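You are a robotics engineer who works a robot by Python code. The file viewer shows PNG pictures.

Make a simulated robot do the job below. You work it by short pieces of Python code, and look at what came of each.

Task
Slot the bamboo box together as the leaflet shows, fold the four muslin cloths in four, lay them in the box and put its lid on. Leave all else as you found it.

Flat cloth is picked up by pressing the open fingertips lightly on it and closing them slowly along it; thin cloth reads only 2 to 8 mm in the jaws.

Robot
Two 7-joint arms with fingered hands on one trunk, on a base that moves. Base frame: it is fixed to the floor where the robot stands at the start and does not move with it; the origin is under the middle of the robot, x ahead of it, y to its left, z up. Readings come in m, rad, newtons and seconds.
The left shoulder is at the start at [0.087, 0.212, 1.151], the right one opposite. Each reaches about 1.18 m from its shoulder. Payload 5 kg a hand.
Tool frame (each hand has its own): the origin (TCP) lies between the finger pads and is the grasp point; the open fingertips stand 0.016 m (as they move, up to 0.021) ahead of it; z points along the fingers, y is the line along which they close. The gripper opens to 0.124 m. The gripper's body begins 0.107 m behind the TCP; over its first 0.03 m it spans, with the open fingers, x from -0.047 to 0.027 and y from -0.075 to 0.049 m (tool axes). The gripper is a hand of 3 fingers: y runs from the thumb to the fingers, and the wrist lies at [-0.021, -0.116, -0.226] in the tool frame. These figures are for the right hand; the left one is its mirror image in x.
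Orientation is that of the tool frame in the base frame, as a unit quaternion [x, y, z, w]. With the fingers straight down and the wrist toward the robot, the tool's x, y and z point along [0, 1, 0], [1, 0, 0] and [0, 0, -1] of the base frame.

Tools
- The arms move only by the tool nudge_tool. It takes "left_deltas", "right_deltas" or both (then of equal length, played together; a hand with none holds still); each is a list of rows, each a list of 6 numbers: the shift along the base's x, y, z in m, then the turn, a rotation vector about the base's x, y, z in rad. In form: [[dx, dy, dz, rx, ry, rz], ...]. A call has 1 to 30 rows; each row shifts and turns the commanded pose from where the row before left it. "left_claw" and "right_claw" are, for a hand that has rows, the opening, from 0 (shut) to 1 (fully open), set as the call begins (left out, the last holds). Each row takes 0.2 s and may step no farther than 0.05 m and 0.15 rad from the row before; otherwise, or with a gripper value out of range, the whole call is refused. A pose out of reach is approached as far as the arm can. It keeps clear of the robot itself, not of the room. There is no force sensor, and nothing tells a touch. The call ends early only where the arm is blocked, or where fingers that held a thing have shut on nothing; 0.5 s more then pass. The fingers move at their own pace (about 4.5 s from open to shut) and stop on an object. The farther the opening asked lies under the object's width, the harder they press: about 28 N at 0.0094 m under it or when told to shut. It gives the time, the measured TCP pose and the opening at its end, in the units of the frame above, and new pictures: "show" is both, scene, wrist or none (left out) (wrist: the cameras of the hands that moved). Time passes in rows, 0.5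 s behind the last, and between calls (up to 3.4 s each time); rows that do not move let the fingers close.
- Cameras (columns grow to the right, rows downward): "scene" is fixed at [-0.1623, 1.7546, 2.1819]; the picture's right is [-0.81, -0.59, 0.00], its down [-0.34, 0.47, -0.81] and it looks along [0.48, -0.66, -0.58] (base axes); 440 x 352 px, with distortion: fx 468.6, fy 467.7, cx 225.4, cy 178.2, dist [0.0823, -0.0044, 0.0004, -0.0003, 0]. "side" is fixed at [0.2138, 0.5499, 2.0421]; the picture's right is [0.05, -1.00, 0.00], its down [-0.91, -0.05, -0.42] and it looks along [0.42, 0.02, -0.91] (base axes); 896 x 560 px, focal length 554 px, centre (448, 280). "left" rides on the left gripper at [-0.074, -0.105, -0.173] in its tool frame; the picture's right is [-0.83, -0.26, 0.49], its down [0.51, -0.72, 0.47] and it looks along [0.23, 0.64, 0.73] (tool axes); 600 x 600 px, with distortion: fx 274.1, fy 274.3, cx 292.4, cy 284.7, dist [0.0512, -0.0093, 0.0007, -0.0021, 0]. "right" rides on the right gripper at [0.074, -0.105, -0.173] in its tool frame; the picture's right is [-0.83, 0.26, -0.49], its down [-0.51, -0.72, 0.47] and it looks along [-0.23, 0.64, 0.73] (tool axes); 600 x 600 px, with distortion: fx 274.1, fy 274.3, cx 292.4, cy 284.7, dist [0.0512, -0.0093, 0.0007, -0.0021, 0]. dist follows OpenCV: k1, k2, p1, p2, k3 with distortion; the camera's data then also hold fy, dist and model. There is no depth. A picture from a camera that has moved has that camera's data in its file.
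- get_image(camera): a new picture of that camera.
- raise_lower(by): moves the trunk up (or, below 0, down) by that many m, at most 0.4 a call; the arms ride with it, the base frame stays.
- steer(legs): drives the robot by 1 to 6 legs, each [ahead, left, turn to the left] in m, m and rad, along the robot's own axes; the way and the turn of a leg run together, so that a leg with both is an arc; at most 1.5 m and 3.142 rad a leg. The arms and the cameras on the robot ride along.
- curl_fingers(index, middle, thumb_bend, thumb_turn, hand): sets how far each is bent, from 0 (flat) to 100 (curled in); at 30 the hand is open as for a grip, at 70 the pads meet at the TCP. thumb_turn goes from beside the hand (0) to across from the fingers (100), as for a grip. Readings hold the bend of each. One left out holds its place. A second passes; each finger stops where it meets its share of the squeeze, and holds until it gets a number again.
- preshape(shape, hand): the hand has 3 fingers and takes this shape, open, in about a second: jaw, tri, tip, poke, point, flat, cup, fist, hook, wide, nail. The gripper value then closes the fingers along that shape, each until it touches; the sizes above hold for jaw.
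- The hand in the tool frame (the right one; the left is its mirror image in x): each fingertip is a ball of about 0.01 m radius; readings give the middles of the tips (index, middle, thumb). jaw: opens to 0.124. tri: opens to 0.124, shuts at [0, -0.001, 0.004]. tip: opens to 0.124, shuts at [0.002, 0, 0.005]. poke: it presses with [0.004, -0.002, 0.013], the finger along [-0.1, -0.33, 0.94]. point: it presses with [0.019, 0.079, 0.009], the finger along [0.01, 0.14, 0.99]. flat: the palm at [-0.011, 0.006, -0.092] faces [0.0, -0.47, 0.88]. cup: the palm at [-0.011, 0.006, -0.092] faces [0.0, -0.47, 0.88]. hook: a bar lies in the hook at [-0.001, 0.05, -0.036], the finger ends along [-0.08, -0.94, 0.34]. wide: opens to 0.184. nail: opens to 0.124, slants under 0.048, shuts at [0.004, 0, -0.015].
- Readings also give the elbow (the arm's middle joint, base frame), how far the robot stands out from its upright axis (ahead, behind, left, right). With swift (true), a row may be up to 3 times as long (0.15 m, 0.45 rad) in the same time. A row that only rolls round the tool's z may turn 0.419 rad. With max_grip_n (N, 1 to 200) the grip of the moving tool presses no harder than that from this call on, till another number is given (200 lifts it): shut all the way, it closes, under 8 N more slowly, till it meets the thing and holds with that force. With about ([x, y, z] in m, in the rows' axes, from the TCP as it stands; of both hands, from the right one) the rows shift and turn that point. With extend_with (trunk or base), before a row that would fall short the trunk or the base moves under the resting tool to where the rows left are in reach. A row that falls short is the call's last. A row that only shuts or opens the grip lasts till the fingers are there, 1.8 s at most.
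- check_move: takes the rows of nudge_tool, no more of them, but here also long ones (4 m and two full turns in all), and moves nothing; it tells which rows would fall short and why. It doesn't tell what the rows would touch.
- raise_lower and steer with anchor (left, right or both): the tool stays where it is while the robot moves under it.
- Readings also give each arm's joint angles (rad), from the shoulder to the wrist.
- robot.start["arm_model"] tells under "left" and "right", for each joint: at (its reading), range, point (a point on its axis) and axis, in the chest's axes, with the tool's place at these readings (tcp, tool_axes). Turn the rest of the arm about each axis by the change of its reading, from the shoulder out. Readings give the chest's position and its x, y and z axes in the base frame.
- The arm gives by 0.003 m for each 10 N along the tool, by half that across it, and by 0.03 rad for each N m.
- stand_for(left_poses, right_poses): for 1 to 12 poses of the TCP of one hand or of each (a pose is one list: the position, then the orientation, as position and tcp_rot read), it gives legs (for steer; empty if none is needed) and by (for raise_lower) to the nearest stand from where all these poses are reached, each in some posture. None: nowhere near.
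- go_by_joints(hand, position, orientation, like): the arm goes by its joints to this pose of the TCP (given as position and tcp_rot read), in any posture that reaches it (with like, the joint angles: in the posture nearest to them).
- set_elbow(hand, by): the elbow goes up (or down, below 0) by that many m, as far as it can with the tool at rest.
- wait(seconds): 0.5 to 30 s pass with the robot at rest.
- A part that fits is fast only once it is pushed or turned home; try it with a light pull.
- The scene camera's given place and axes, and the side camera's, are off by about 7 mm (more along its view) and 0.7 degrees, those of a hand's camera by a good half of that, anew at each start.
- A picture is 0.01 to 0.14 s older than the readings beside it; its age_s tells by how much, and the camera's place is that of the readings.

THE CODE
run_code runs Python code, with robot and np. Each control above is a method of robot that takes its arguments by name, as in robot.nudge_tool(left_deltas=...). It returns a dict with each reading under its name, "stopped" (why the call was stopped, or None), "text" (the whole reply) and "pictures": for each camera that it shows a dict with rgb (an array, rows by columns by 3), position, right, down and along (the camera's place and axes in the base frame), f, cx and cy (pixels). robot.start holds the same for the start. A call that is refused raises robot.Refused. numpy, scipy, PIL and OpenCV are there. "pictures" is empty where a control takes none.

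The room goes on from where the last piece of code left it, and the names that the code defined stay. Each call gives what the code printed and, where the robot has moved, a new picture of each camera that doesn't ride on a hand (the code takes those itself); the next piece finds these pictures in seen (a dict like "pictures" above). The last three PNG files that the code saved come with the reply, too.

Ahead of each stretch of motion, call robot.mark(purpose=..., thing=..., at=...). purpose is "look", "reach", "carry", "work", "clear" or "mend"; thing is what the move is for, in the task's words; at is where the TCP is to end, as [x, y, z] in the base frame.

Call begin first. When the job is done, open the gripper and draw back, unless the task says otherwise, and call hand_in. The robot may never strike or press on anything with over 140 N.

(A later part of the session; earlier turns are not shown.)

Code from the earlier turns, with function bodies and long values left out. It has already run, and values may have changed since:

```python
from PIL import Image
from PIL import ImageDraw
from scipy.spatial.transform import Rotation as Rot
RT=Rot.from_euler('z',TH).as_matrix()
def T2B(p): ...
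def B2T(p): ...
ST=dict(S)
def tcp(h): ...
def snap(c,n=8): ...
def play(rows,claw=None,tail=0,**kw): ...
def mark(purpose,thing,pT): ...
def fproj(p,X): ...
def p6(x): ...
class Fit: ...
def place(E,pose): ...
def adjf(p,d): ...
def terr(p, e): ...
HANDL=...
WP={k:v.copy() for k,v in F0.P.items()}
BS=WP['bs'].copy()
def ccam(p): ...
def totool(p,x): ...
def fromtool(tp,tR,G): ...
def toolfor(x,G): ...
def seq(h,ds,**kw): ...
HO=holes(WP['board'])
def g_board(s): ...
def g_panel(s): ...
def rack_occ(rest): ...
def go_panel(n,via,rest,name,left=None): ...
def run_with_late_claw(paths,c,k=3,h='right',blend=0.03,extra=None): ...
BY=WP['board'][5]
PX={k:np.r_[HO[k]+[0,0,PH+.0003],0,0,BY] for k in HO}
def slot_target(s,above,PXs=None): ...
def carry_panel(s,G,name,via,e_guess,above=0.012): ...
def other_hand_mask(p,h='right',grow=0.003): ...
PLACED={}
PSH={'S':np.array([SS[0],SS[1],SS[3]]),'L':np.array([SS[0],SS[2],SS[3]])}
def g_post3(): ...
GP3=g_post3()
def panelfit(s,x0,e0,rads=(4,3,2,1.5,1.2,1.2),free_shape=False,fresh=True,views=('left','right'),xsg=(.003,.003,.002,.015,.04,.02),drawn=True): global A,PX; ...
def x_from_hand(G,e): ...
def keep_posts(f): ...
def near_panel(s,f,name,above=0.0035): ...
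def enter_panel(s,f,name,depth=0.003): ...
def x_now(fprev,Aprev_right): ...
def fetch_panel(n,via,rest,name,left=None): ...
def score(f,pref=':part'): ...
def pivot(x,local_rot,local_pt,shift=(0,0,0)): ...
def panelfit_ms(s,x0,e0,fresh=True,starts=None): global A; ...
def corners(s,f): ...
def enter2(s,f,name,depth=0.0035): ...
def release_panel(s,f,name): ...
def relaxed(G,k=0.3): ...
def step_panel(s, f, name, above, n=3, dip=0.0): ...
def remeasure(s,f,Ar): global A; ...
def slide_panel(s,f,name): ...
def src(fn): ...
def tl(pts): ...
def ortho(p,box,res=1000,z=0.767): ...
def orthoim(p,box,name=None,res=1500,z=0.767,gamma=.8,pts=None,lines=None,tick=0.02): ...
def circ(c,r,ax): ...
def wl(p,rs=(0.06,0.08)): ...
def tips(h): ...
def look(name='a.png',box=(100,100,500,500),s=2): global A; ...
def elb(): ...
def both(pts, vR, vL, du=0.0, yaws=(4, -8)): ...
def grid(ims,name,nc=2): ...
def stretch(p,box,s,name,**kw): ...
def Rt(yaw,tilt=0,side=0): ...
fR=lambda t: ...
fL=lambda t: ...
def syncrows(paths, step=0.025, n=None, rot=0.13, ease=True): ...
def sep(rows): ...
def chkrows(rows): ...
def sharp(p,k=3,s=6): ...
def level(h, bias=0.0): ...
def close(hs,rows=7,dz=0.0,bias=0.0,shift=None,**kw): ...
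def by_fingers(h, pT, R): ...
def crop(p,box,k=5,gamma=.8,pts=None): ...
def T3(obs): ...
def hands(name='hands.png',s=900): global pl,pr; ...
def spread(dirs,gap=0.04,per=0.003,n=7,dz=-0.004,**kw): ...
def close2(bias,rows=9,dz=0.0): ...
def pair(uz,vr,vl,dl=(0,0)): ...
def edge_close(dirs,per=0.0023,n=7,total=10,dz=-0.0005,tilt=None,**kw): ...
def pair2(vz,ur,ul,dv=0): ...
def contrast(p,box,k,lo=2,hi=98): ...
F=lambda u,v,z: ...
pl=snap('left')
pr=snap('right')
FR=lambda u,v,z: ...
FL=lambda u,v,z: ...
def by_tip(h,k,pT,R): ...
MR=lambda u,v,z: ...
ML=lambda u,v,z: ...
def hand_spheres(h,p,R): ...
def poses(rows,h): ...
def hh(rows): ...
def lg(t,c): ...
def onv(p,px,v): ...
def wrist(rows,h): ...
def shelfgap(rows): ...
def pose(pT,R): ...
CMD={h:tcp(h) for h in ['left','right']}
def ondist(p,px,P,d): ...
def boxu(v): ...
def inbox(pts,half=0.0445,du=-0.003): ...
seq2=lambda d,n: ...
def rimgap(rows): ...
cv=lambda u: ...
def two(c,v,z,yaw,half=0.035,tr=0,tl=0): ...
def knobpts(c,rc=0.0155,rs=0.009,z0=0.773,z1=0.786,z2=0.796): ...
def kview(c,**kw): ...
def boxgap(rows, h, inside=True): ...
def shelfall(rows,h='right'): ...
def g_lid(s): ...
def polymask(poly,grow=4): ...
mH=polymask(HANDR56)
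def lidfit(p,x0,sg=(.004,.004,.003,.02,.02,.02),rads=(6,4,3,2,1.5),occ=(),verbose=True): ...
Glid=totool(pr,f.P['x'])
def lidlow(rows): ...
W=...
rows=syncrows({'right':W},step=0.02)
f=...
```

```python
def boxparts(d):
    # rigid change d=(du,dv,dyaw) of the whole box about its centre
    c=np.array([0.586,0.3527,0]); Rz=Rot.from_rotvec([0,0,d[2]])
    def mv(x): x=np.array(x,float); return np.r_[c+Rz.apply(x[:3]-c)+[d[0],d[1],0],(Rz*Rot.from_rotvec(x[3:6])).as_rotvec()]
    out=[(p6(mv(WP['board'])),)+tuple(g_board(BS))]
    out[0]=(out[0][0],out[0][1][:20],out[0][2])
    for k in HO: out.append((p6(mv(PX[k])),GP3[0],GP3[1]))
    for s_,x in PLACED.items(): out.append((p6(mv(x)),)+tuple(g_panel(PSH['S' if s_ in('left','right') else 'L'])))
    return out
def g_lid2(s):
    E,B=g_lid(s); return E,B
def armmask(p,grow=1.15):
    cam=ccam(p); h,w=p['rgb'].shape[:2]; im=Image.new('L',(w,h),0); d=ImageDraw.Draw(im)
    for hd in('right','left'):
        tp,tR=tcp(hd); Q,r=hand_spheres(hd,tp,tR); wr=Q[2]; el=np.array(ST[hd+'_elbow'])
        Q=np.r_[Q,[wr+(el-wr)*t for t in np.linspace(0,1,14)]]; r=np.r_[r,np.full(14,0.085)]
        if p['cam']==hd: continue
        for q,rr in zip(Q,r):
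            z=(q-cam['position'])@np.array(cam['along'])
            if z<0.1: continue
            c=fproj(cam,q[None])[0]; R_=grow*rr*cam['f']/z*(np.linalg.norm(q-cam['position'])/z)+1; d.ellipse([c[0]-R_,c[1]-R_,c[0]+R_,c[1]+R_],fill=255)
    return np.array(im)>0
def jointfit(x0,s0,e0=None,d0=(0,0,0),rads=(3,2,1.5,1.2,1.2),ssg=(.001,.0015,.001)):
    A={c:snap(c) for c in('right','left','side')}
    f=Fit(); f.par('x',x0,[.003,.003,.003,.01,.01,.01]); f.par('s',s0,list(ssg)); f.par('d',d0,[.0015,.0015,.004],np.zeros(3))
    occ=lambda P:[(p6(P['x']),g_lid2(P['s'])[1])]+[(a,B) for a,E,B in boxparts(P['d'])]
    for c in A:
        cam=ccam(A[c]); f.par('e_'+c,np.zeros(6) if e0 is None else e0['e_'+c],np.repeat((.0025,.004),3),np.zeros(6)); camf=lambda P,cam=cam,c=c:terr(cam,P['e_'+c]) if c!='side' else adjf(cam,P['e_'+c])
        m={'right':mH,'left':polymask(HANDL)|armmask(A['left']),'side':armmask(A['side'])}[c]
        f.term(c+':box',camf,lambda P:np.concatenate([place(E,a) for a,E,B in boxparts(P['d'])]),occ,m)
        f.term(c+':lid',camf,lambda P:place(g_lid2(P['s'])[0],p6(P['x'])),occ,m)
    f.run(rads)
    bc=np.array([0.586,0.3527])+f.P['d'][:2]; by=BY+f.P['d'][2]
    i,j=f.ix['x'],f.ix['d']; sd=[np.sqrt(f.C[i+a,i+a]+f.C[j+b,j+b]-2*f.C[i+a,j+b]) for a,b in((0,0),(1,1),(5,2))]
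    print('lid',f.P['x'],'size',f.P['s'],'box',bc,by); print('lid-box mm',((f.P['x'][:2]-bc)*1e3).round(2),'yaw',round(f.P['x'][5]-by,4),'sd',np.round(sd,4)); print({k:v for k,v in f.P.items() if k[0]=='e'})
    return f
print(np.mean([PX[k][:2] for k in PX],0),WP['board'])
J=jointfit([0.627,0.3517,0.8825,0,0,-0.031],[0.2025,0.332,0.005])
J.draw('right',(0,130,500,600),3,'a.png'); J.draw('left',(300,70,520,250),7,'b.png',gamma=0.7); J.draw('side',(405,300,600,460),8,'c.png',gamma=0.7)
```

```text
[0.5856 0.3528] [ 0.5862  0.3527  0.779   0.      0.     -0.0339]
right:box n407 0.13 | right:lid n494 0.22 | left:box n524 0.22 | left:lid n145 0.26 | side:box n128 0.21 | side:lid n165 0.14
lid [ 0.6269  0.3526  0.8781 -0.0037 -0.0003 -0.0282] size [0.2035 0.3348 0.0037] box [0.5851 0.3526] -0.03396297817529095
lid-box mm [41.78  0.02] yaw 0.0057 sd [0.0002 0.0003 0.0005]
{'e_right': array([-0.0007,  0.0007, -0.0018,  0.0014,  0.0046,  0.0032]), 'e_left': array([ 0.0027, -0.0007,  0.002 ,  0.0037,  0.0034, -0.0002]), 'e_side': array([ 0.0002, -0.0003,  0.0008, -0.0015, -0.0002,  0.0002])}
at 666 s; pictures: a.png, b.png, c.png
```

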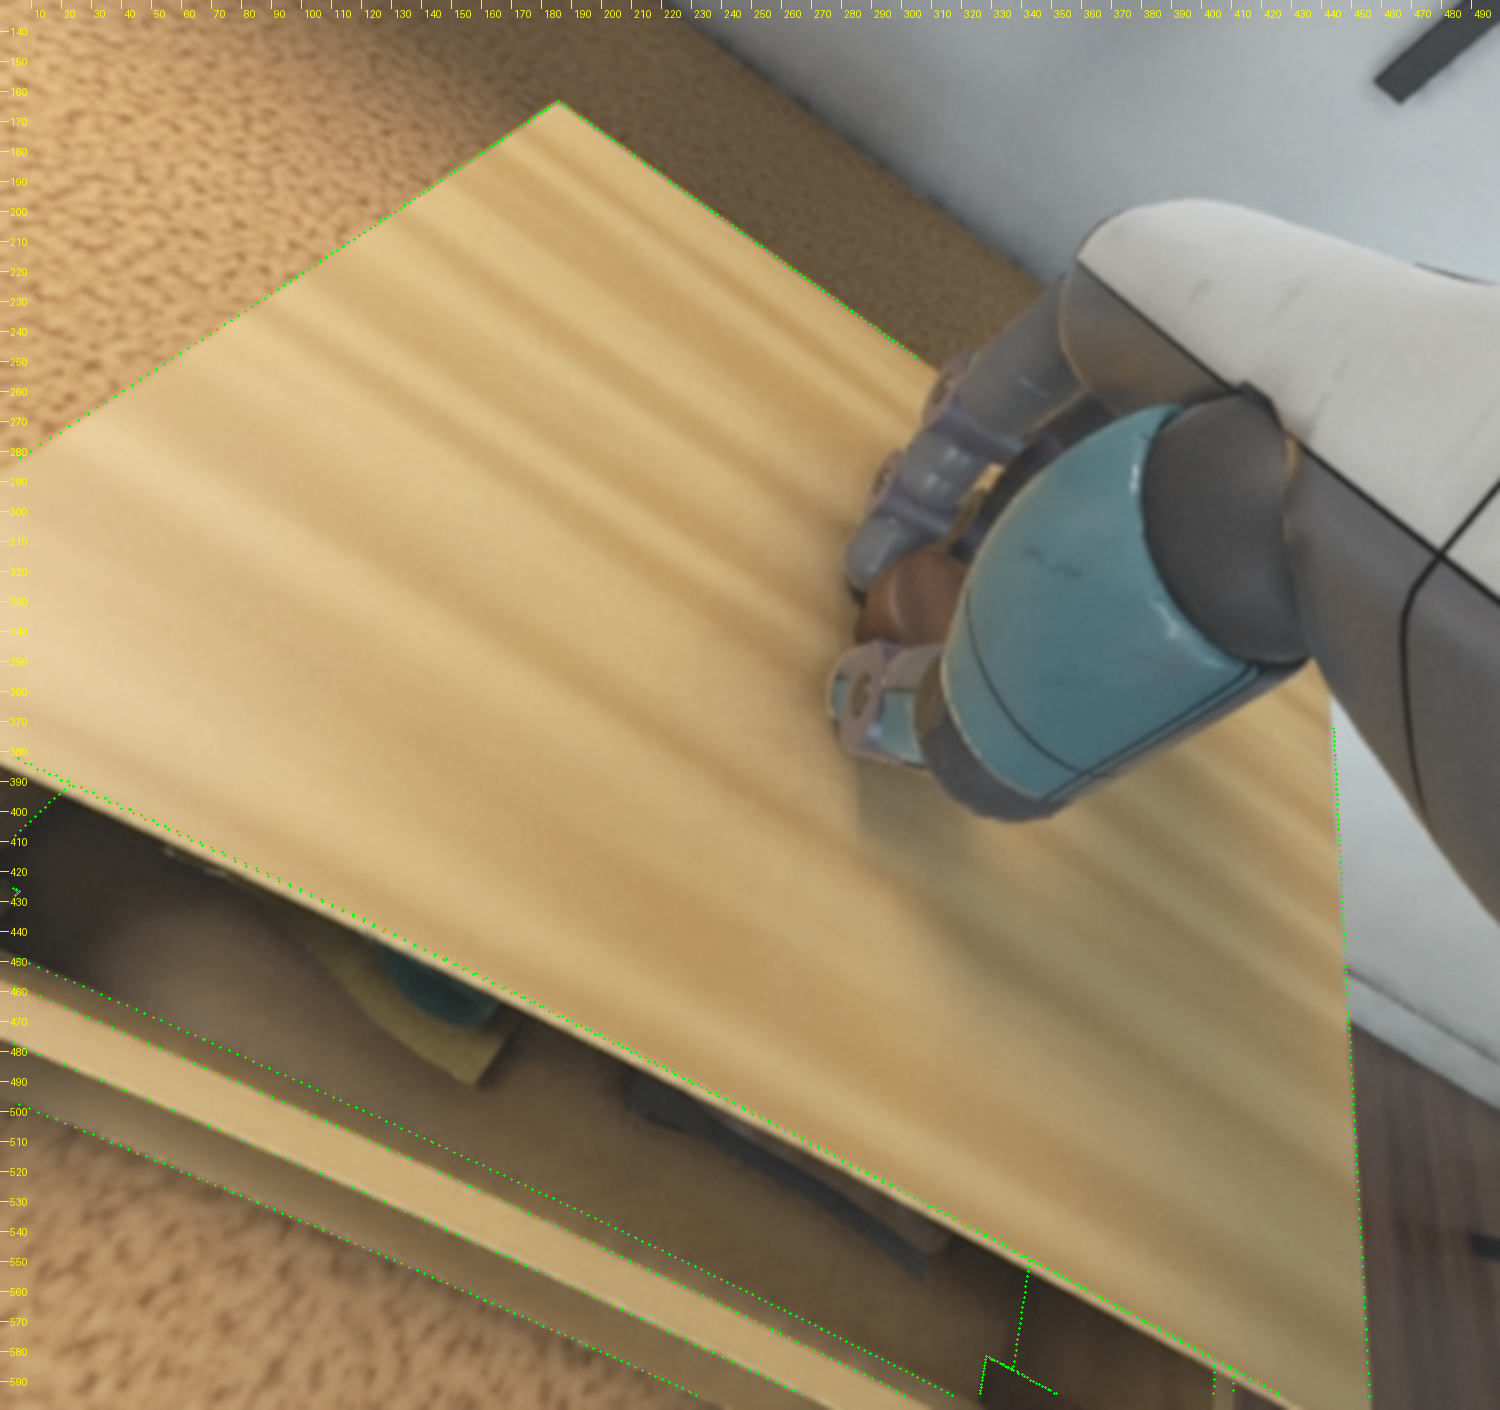

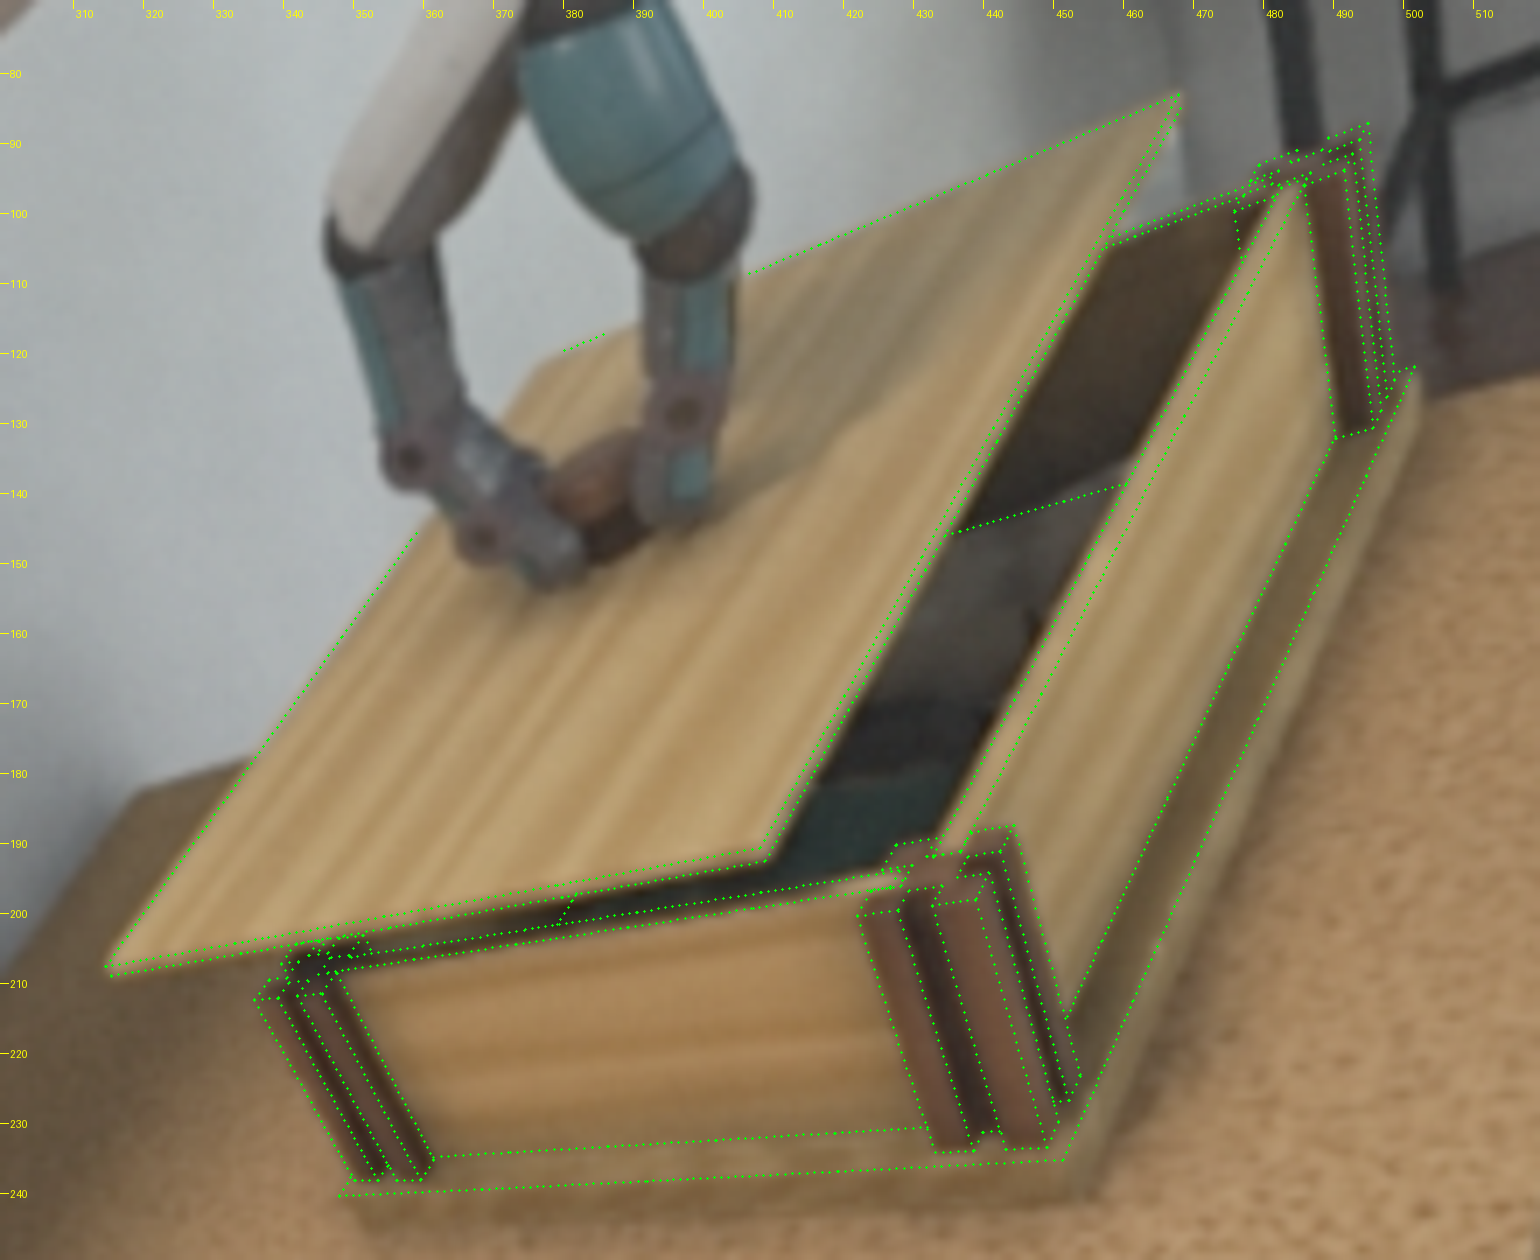

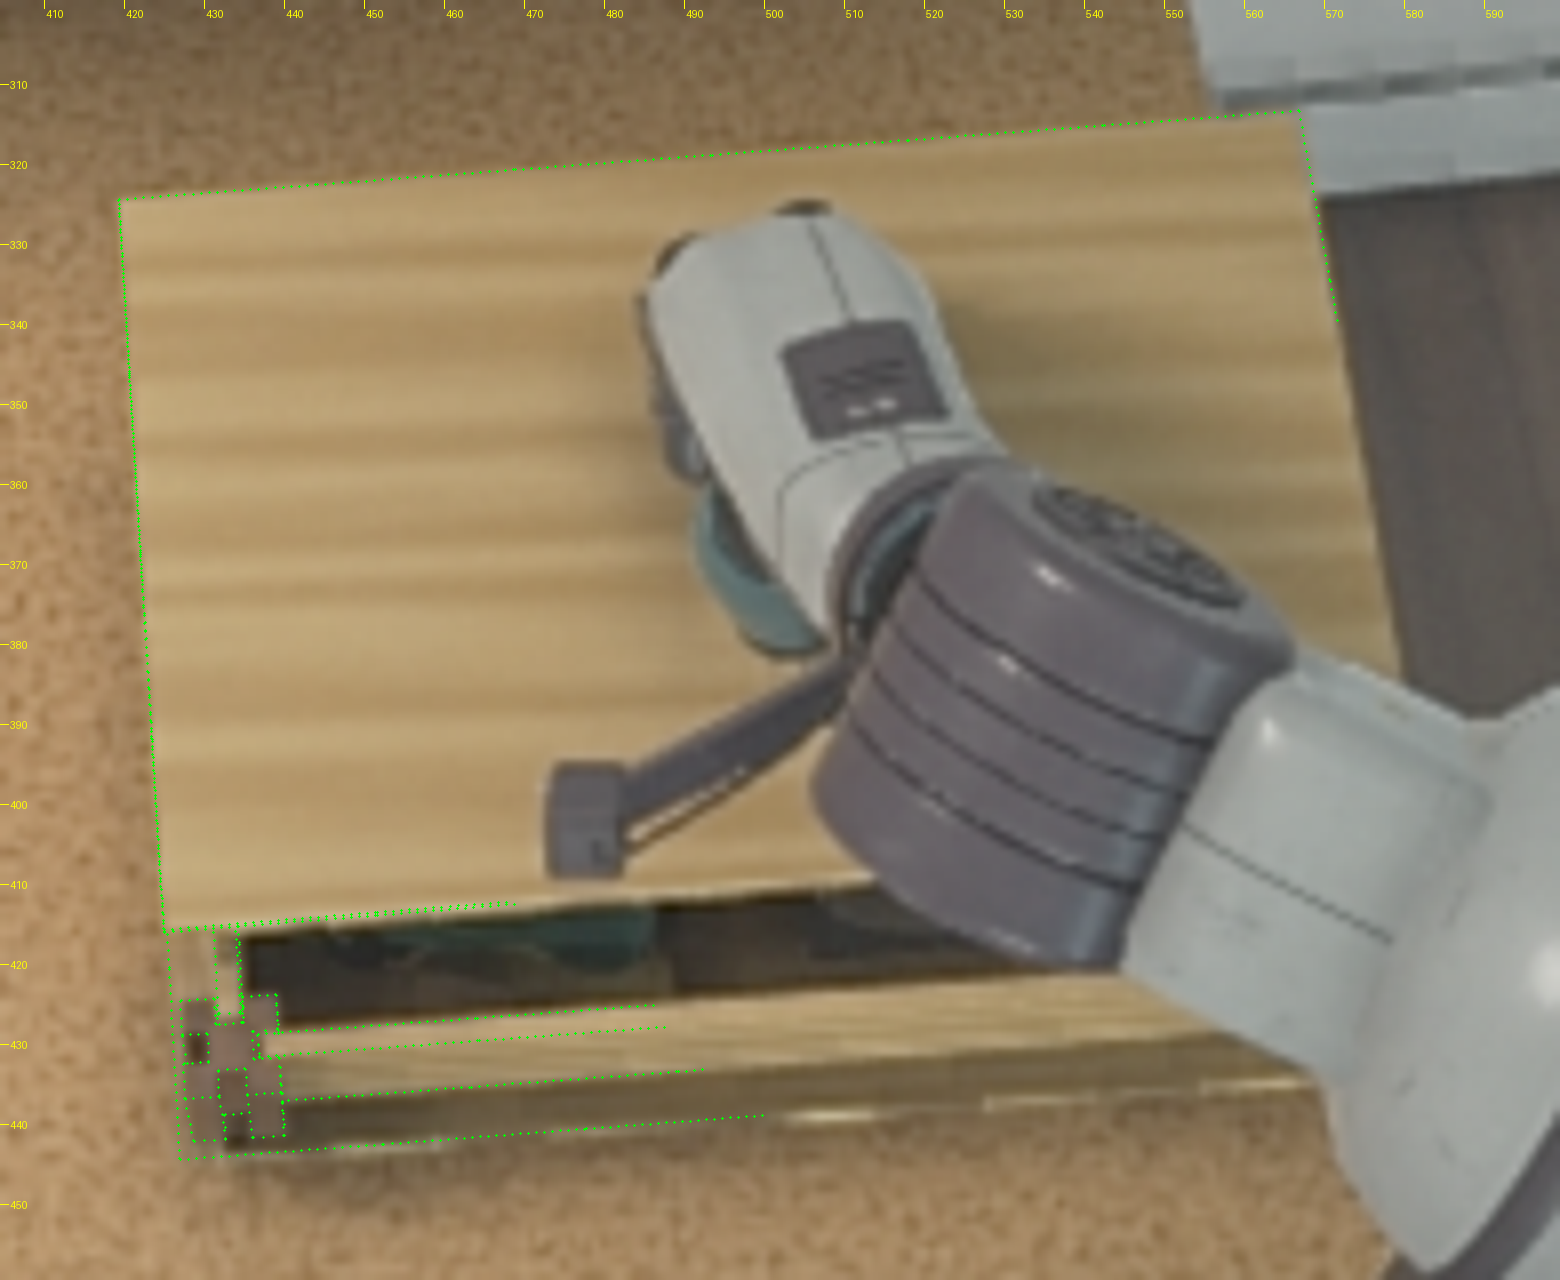

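```python
e0={k:v for k,v in J.P.items() if k[0]=='e'}
J2=jointfit([0.6262,0.3526,0.8785,-0.002,0,-0.029],[0.205,0.334,0.004],e0=e0,d0=J.P['d'],rads=(1.5,1.5,1.2,1.2,1.2),ssg=(.0015,.0015,.001))
J2.draw('right',(0,130,500,600),3,'a.png')
```

```text
right:box n391 0.11 | right:lid n571 0.09 | left:box n527 0.22 | left:lid n217 0.24 | side:box n126 0.20 | side:lid n230 0.11
lid [ 0.627   0.3524  0.876  -0.0093  0.0007 -0.0283] size [0.2067 0.3364 0.0002] box [0.5852 0.3527] -0.034278618204473074
lid-box mm [41.81 -0.32] yaw 0.0059 sd [0.0002 0.0003 0.0004]
{'e_right': array([-0.0007,  0.0004, -0.0029, -0.0012,  0.0052,  0.0031]), 'e_left': array([ 0.003 , -0.001 ,  0.0023,  0.0049,  0.0042, -0.0001]), 'e_side': array([-0.0007, -0.0003, -0.0023, -0.0009, -0.    , -0.0015])}
at 666 s; pictures: a.png
```

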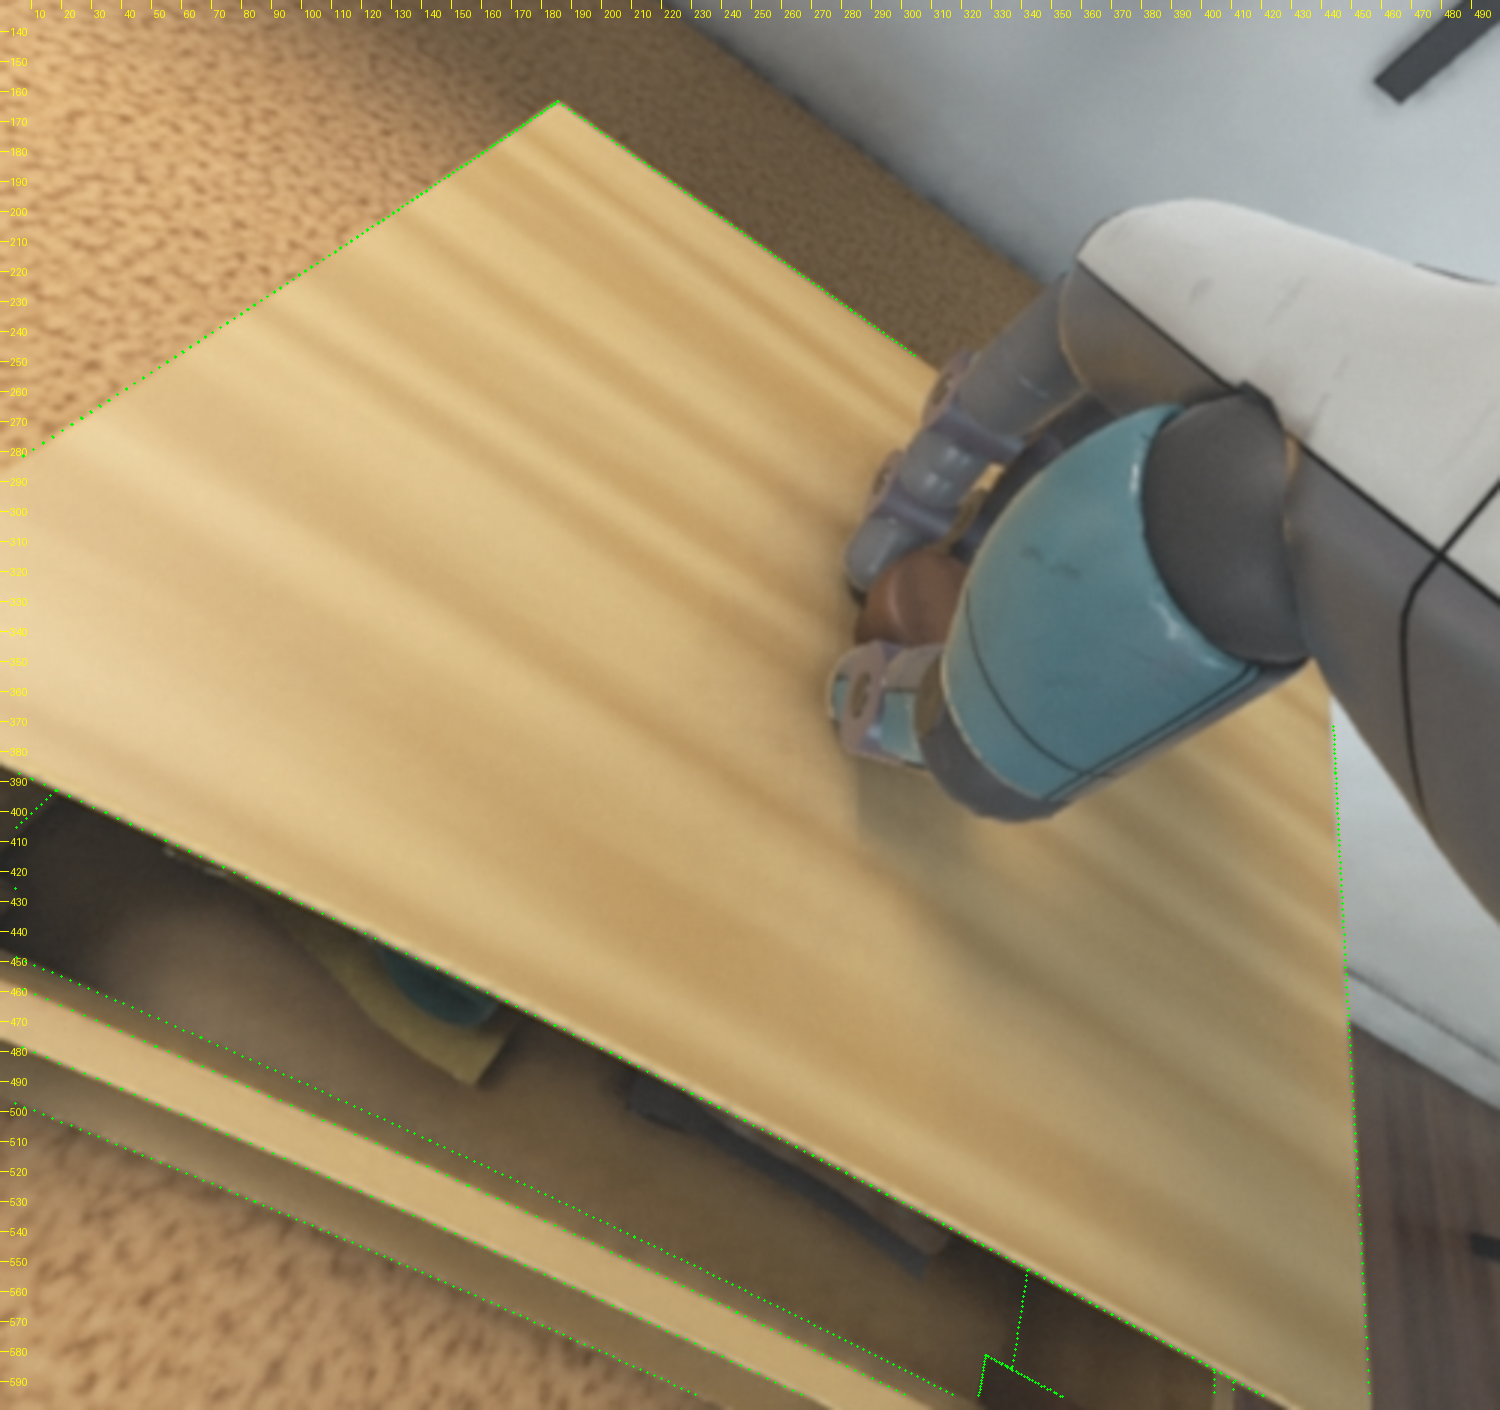

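```python
def lidmove(shift,rot,centre):
    # shift and turn the lid about its centre (table frame); returns the tool target
    p,R=CMD['right']; pm,_=tcp('right'); Rr=RT@Rot.from_rotvec(rot).as_matrix()@RT.T; c=T2B(centre)+(p-pm)
    return B2T(c+Rr@(p-c)+T2B(shift)),Rr@R
w1=lidmove((-0.028,0.0001,-0.003),(0.003,0,-0.004),J2.P['x'][:3]); w2=lidmove((-0.0418,0.0002,-0.0095),(0.005,0,-0.0058),J2.P['x'][:3])
rows=syncrows({'right':[w1,w2]},step=0.013)
play(rows); hands()
x0=np.r_[0.5852,0.3527,0.8685,0,0,-0.034]
J3=jointfit(x0,[0.2055,0.3345,0.004],e0=e0,d0=J.P['d'],rads=(2,1.5,1.2,1.2,1.2),ssg=(.0007,.0007,1e-8))
J3.draw('right',(0,130,500,600),3,'a.png'); J3.draw('left',(300,70,520,250),7,'b.png',gamma=0.7)
```

```text
right uvz [0.5794 0.3563 0.8879] meas-cmd mm [ 0.2 -0.1 -0.3] deg [ 0.2  -0.05  0.  ] gap 0.0205 t 667.4
right:box n228 0.11 | right:lid n499 0.23 | left:box n432 0.18 | left:lid n189 0.20 | side:box n63 0.17 | side:lid n164 0.14
lid [ 0.5845  0.3527  0.8702  0.002  -0.0091 -0.0356] size [0.2055 0.3349 0.004 ] box [0.5856 0.3523] -0.03425416578017377
lid-box mm [-1.11  0.39] yaw -0.0014 sd [0.0002 0.0004 0.0004]
{'e_right': array([-0.0008,  0.0011, -0.0006, -0.0015,  0.0008,  0.0031]), 'e_left': array([ 0.0025, -0.0003,  0.0005,  0.0009, -0.0021, -0.0006]), 'e_side': array([-0.0003, -0.0003, -0.0012, -0.001 , -0.0003, -0.0015])}
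at 667 s; pictures: scene, side, hands.png, a.png, b.png
```

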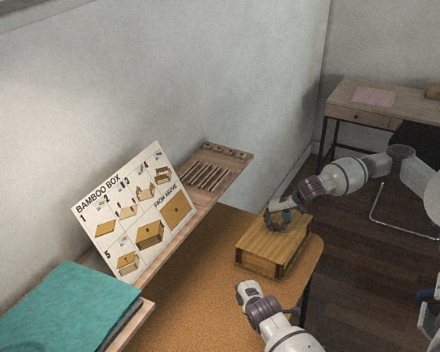

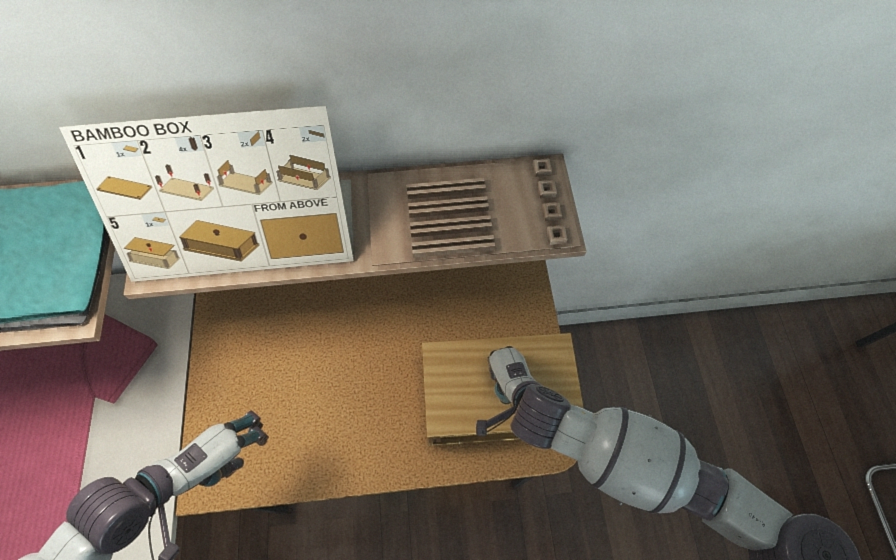

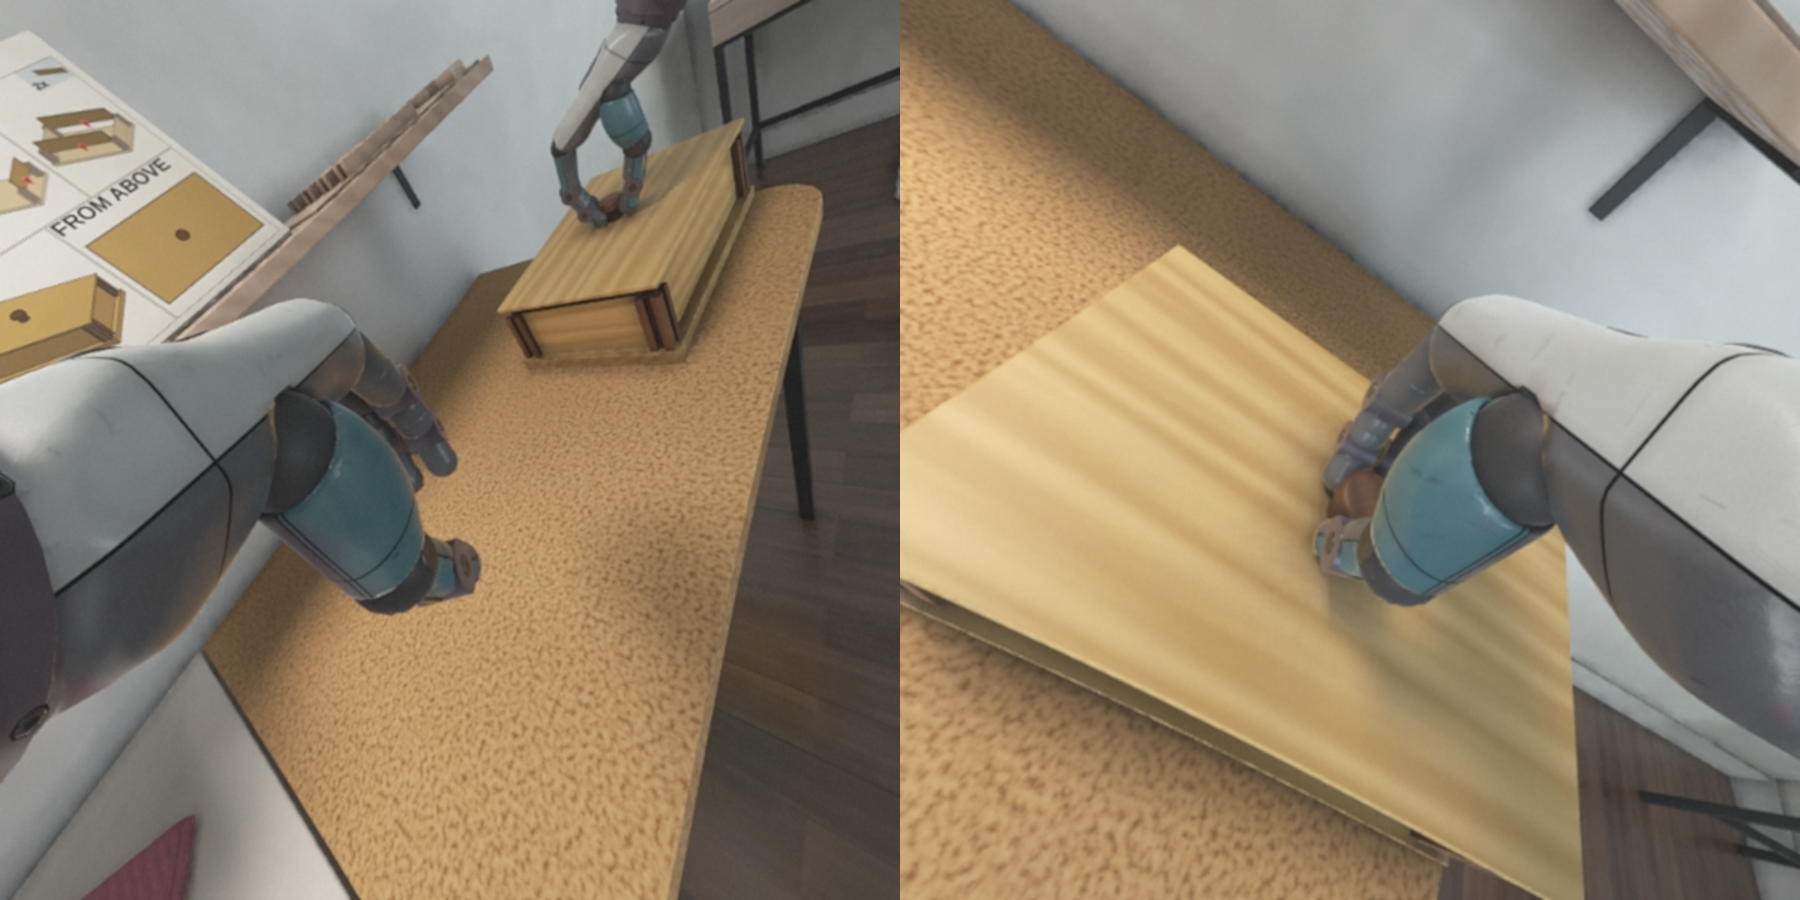

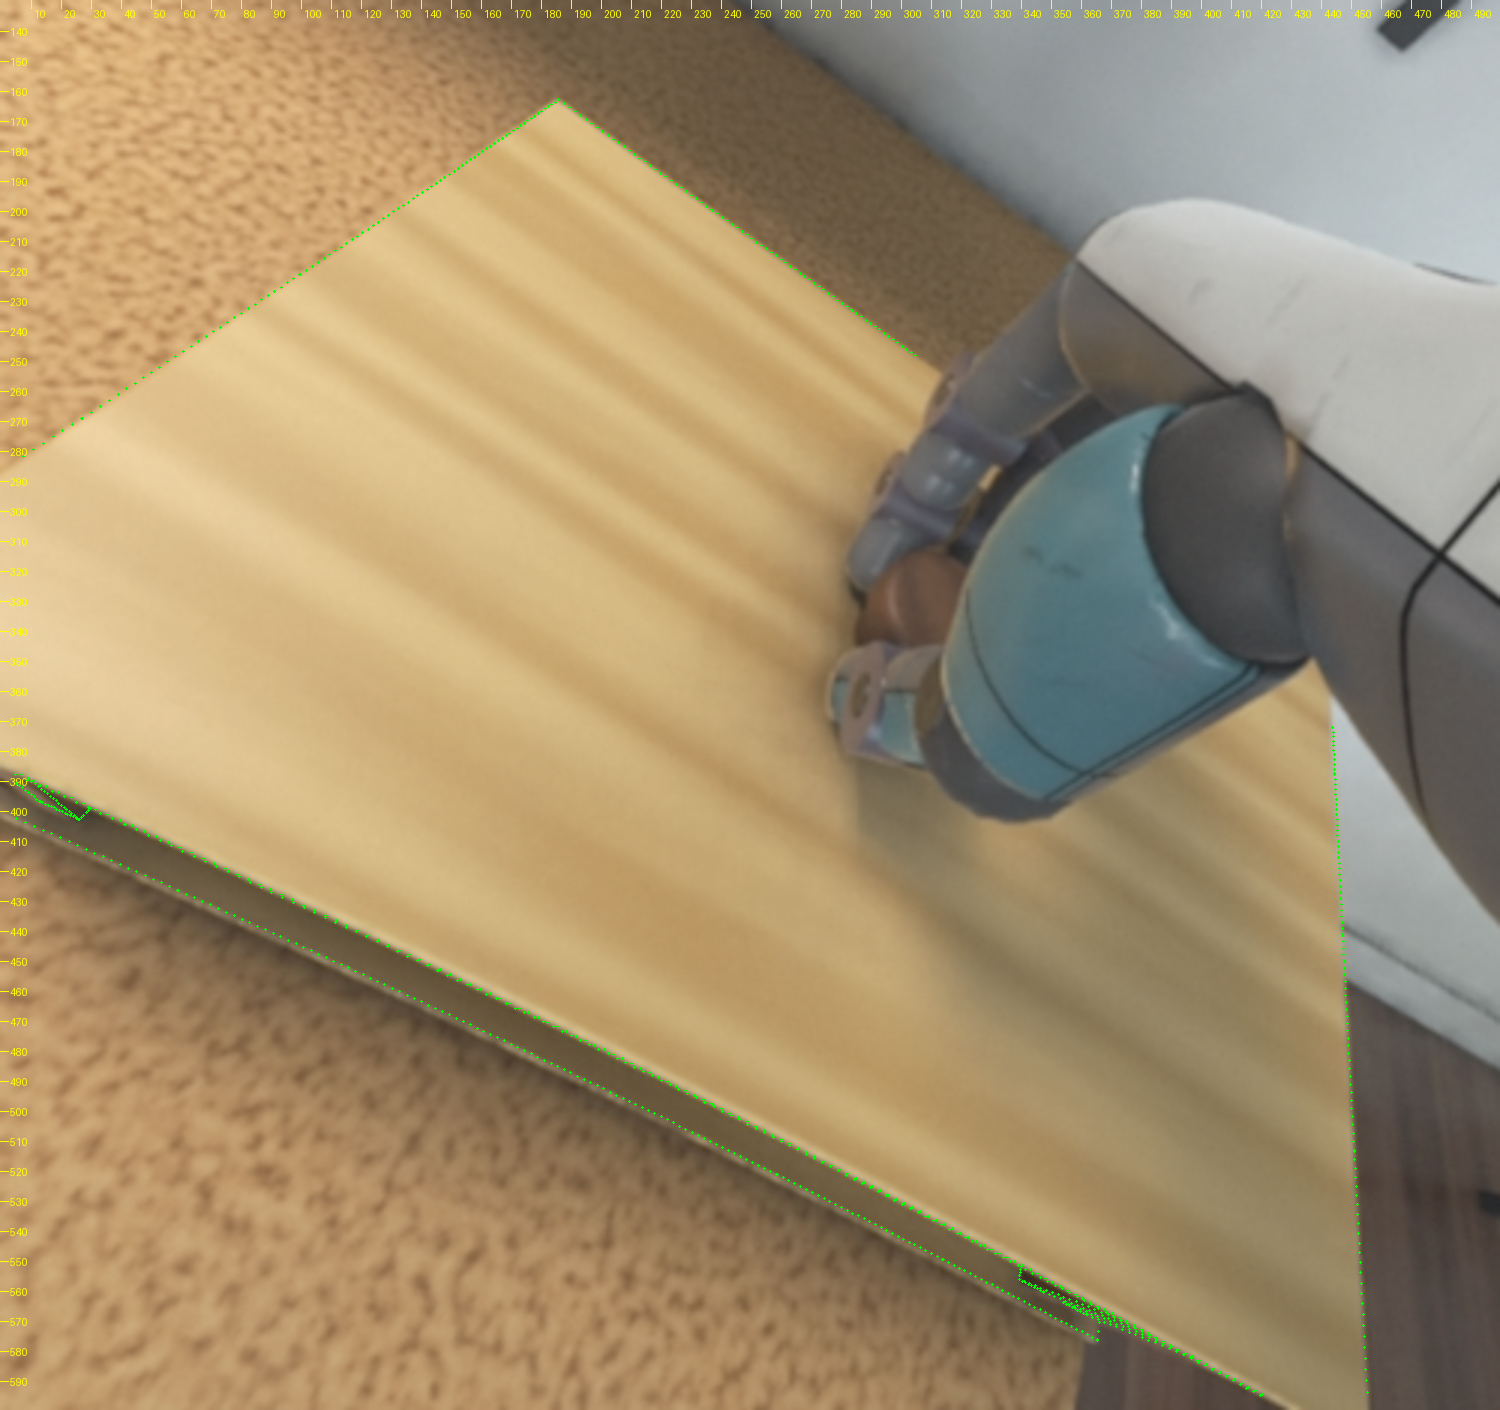

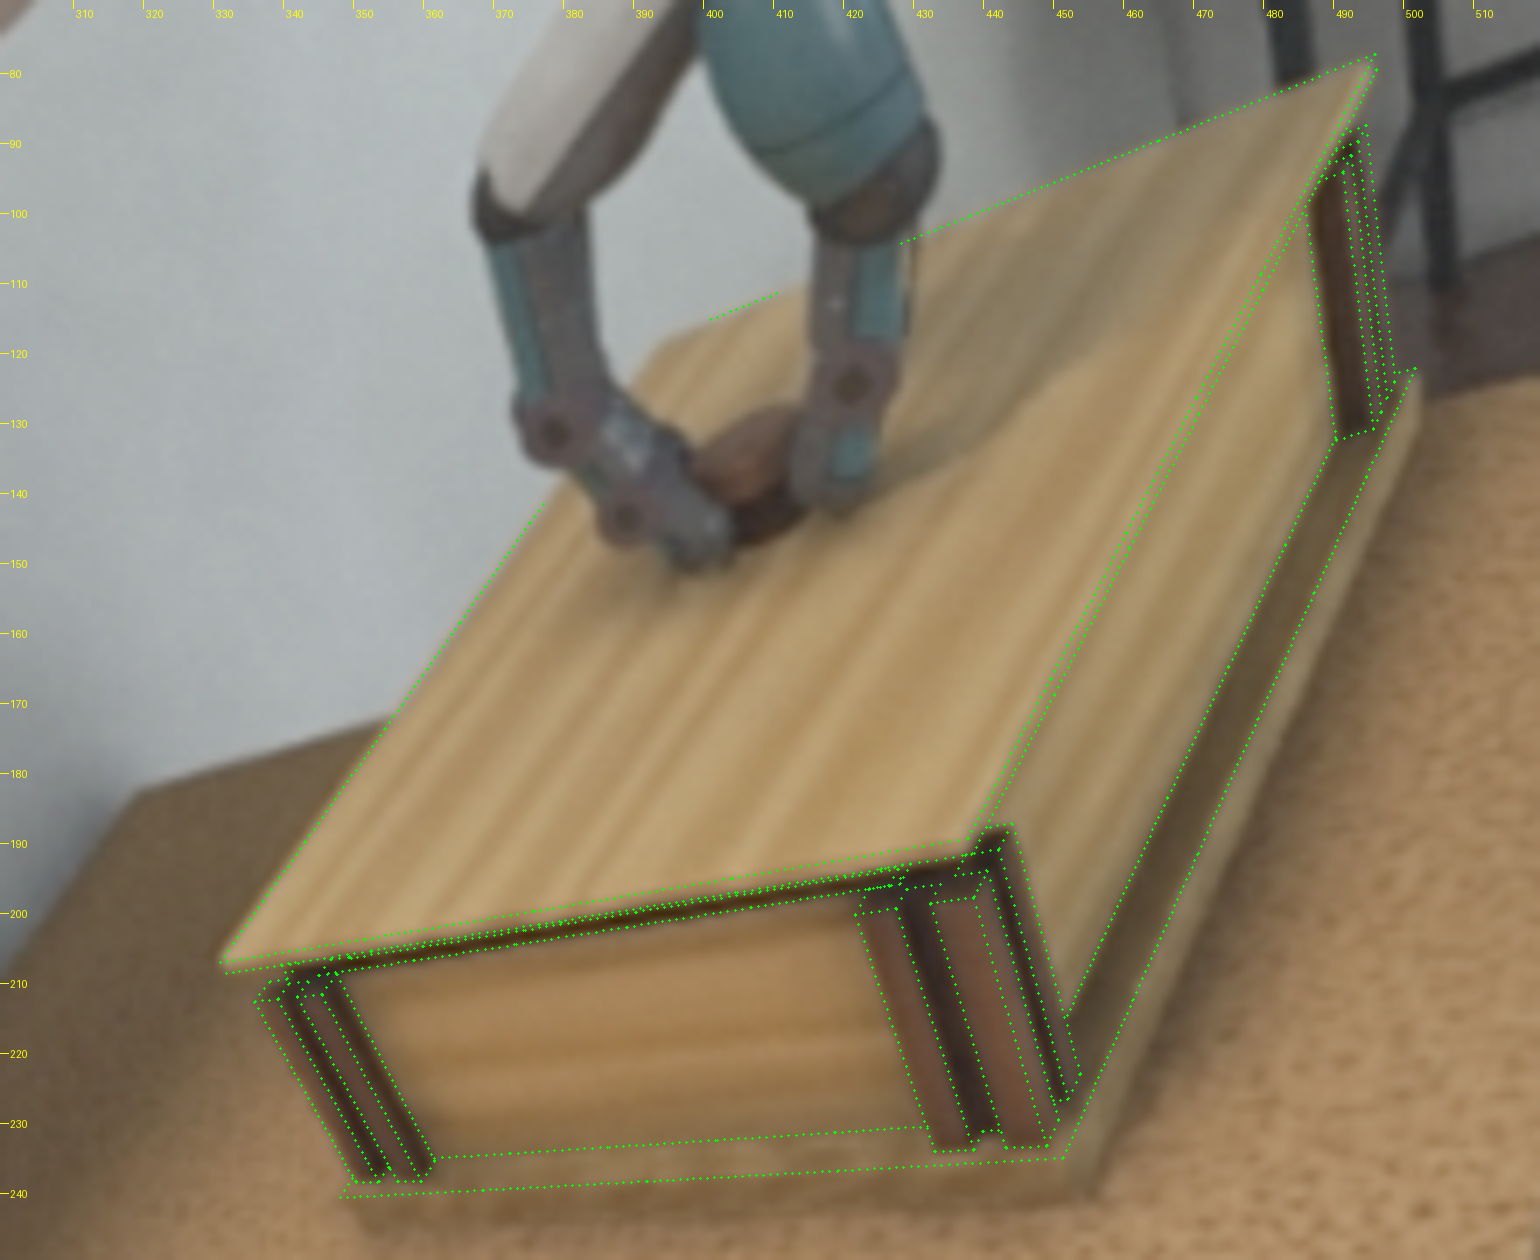

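```python
z0=B2T(tcp('right')[0])[2]
seq('right',[(0.0004,-0.0001,-0.003),(0,0,-0.003),(0,0,-0.003),(0,0,-0.0025),(0,0,-0.002),(0,0,-0.0015)])
print('went down',z0-B2T(tcp('right')[0])[2],tips('right').round(4).tolist(),ST['right_bend']); hands()
e0={k:v for k,v in J3.P.items() if k[0]=='e'}
J4=jointfit(np.r_[0.585,0.3526,0.858,0,-0.003,-0.0345],[0.2055,0.3349,0.004],e0=e0,d0=J3.P['d'],rads=(3,2,1.5,1.2,1.2),ssg=(1e-8,1e-8,1e-8))
a=crop(pl,(315,65,515,255),7,0.7); a.save('b.png')
```

```text
right uvz [0.5797 0.3567 0.8766] meas-cmd mm [0.  0.4 3.4] deg [0.05 0.12 0.  ] gap 0.0205 t 669.0
went down 0.011299999999999977 [[0.6008, 0.3658, 0.8728], [0.6024, 0.3422, 0.8716], [0.5656, 0.3559, 0.8732]] [63.0, 62.0, 65.0, 100.0]
right:box n217 0.44 | right:lid n498 0.21 | left:box n351 0.16 | left:lid n175 0.16 | side:box n61 0.21 | side:lid n165 0.12
lid [ 0.5852  0.3528  0.859  -0.0029 -0.0072 -0.0391] size [0.2055 0.3349 0.004 ] box [0.5857 0.3525] -0.03255630662919545
lid-box mm [-0.5   0.25] yaw -0.0065 sd [0.0001 0.0003 0.0004]
{'e_right': array([-0.0009,  0.0009, -0.0005, -0.0014, -0.0025, -0.0002]), 'e_left': array([ 0.0014, -0.0001,  0.0012,  0.0015, -0.0032,  0.0012]), 'e_side': array([ 0.0004, -0.0013, -0.0019, -0.0012, -0.0004,  0.0002])}
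at 669 s; pictures: scene, side, hands.png, b.png
```

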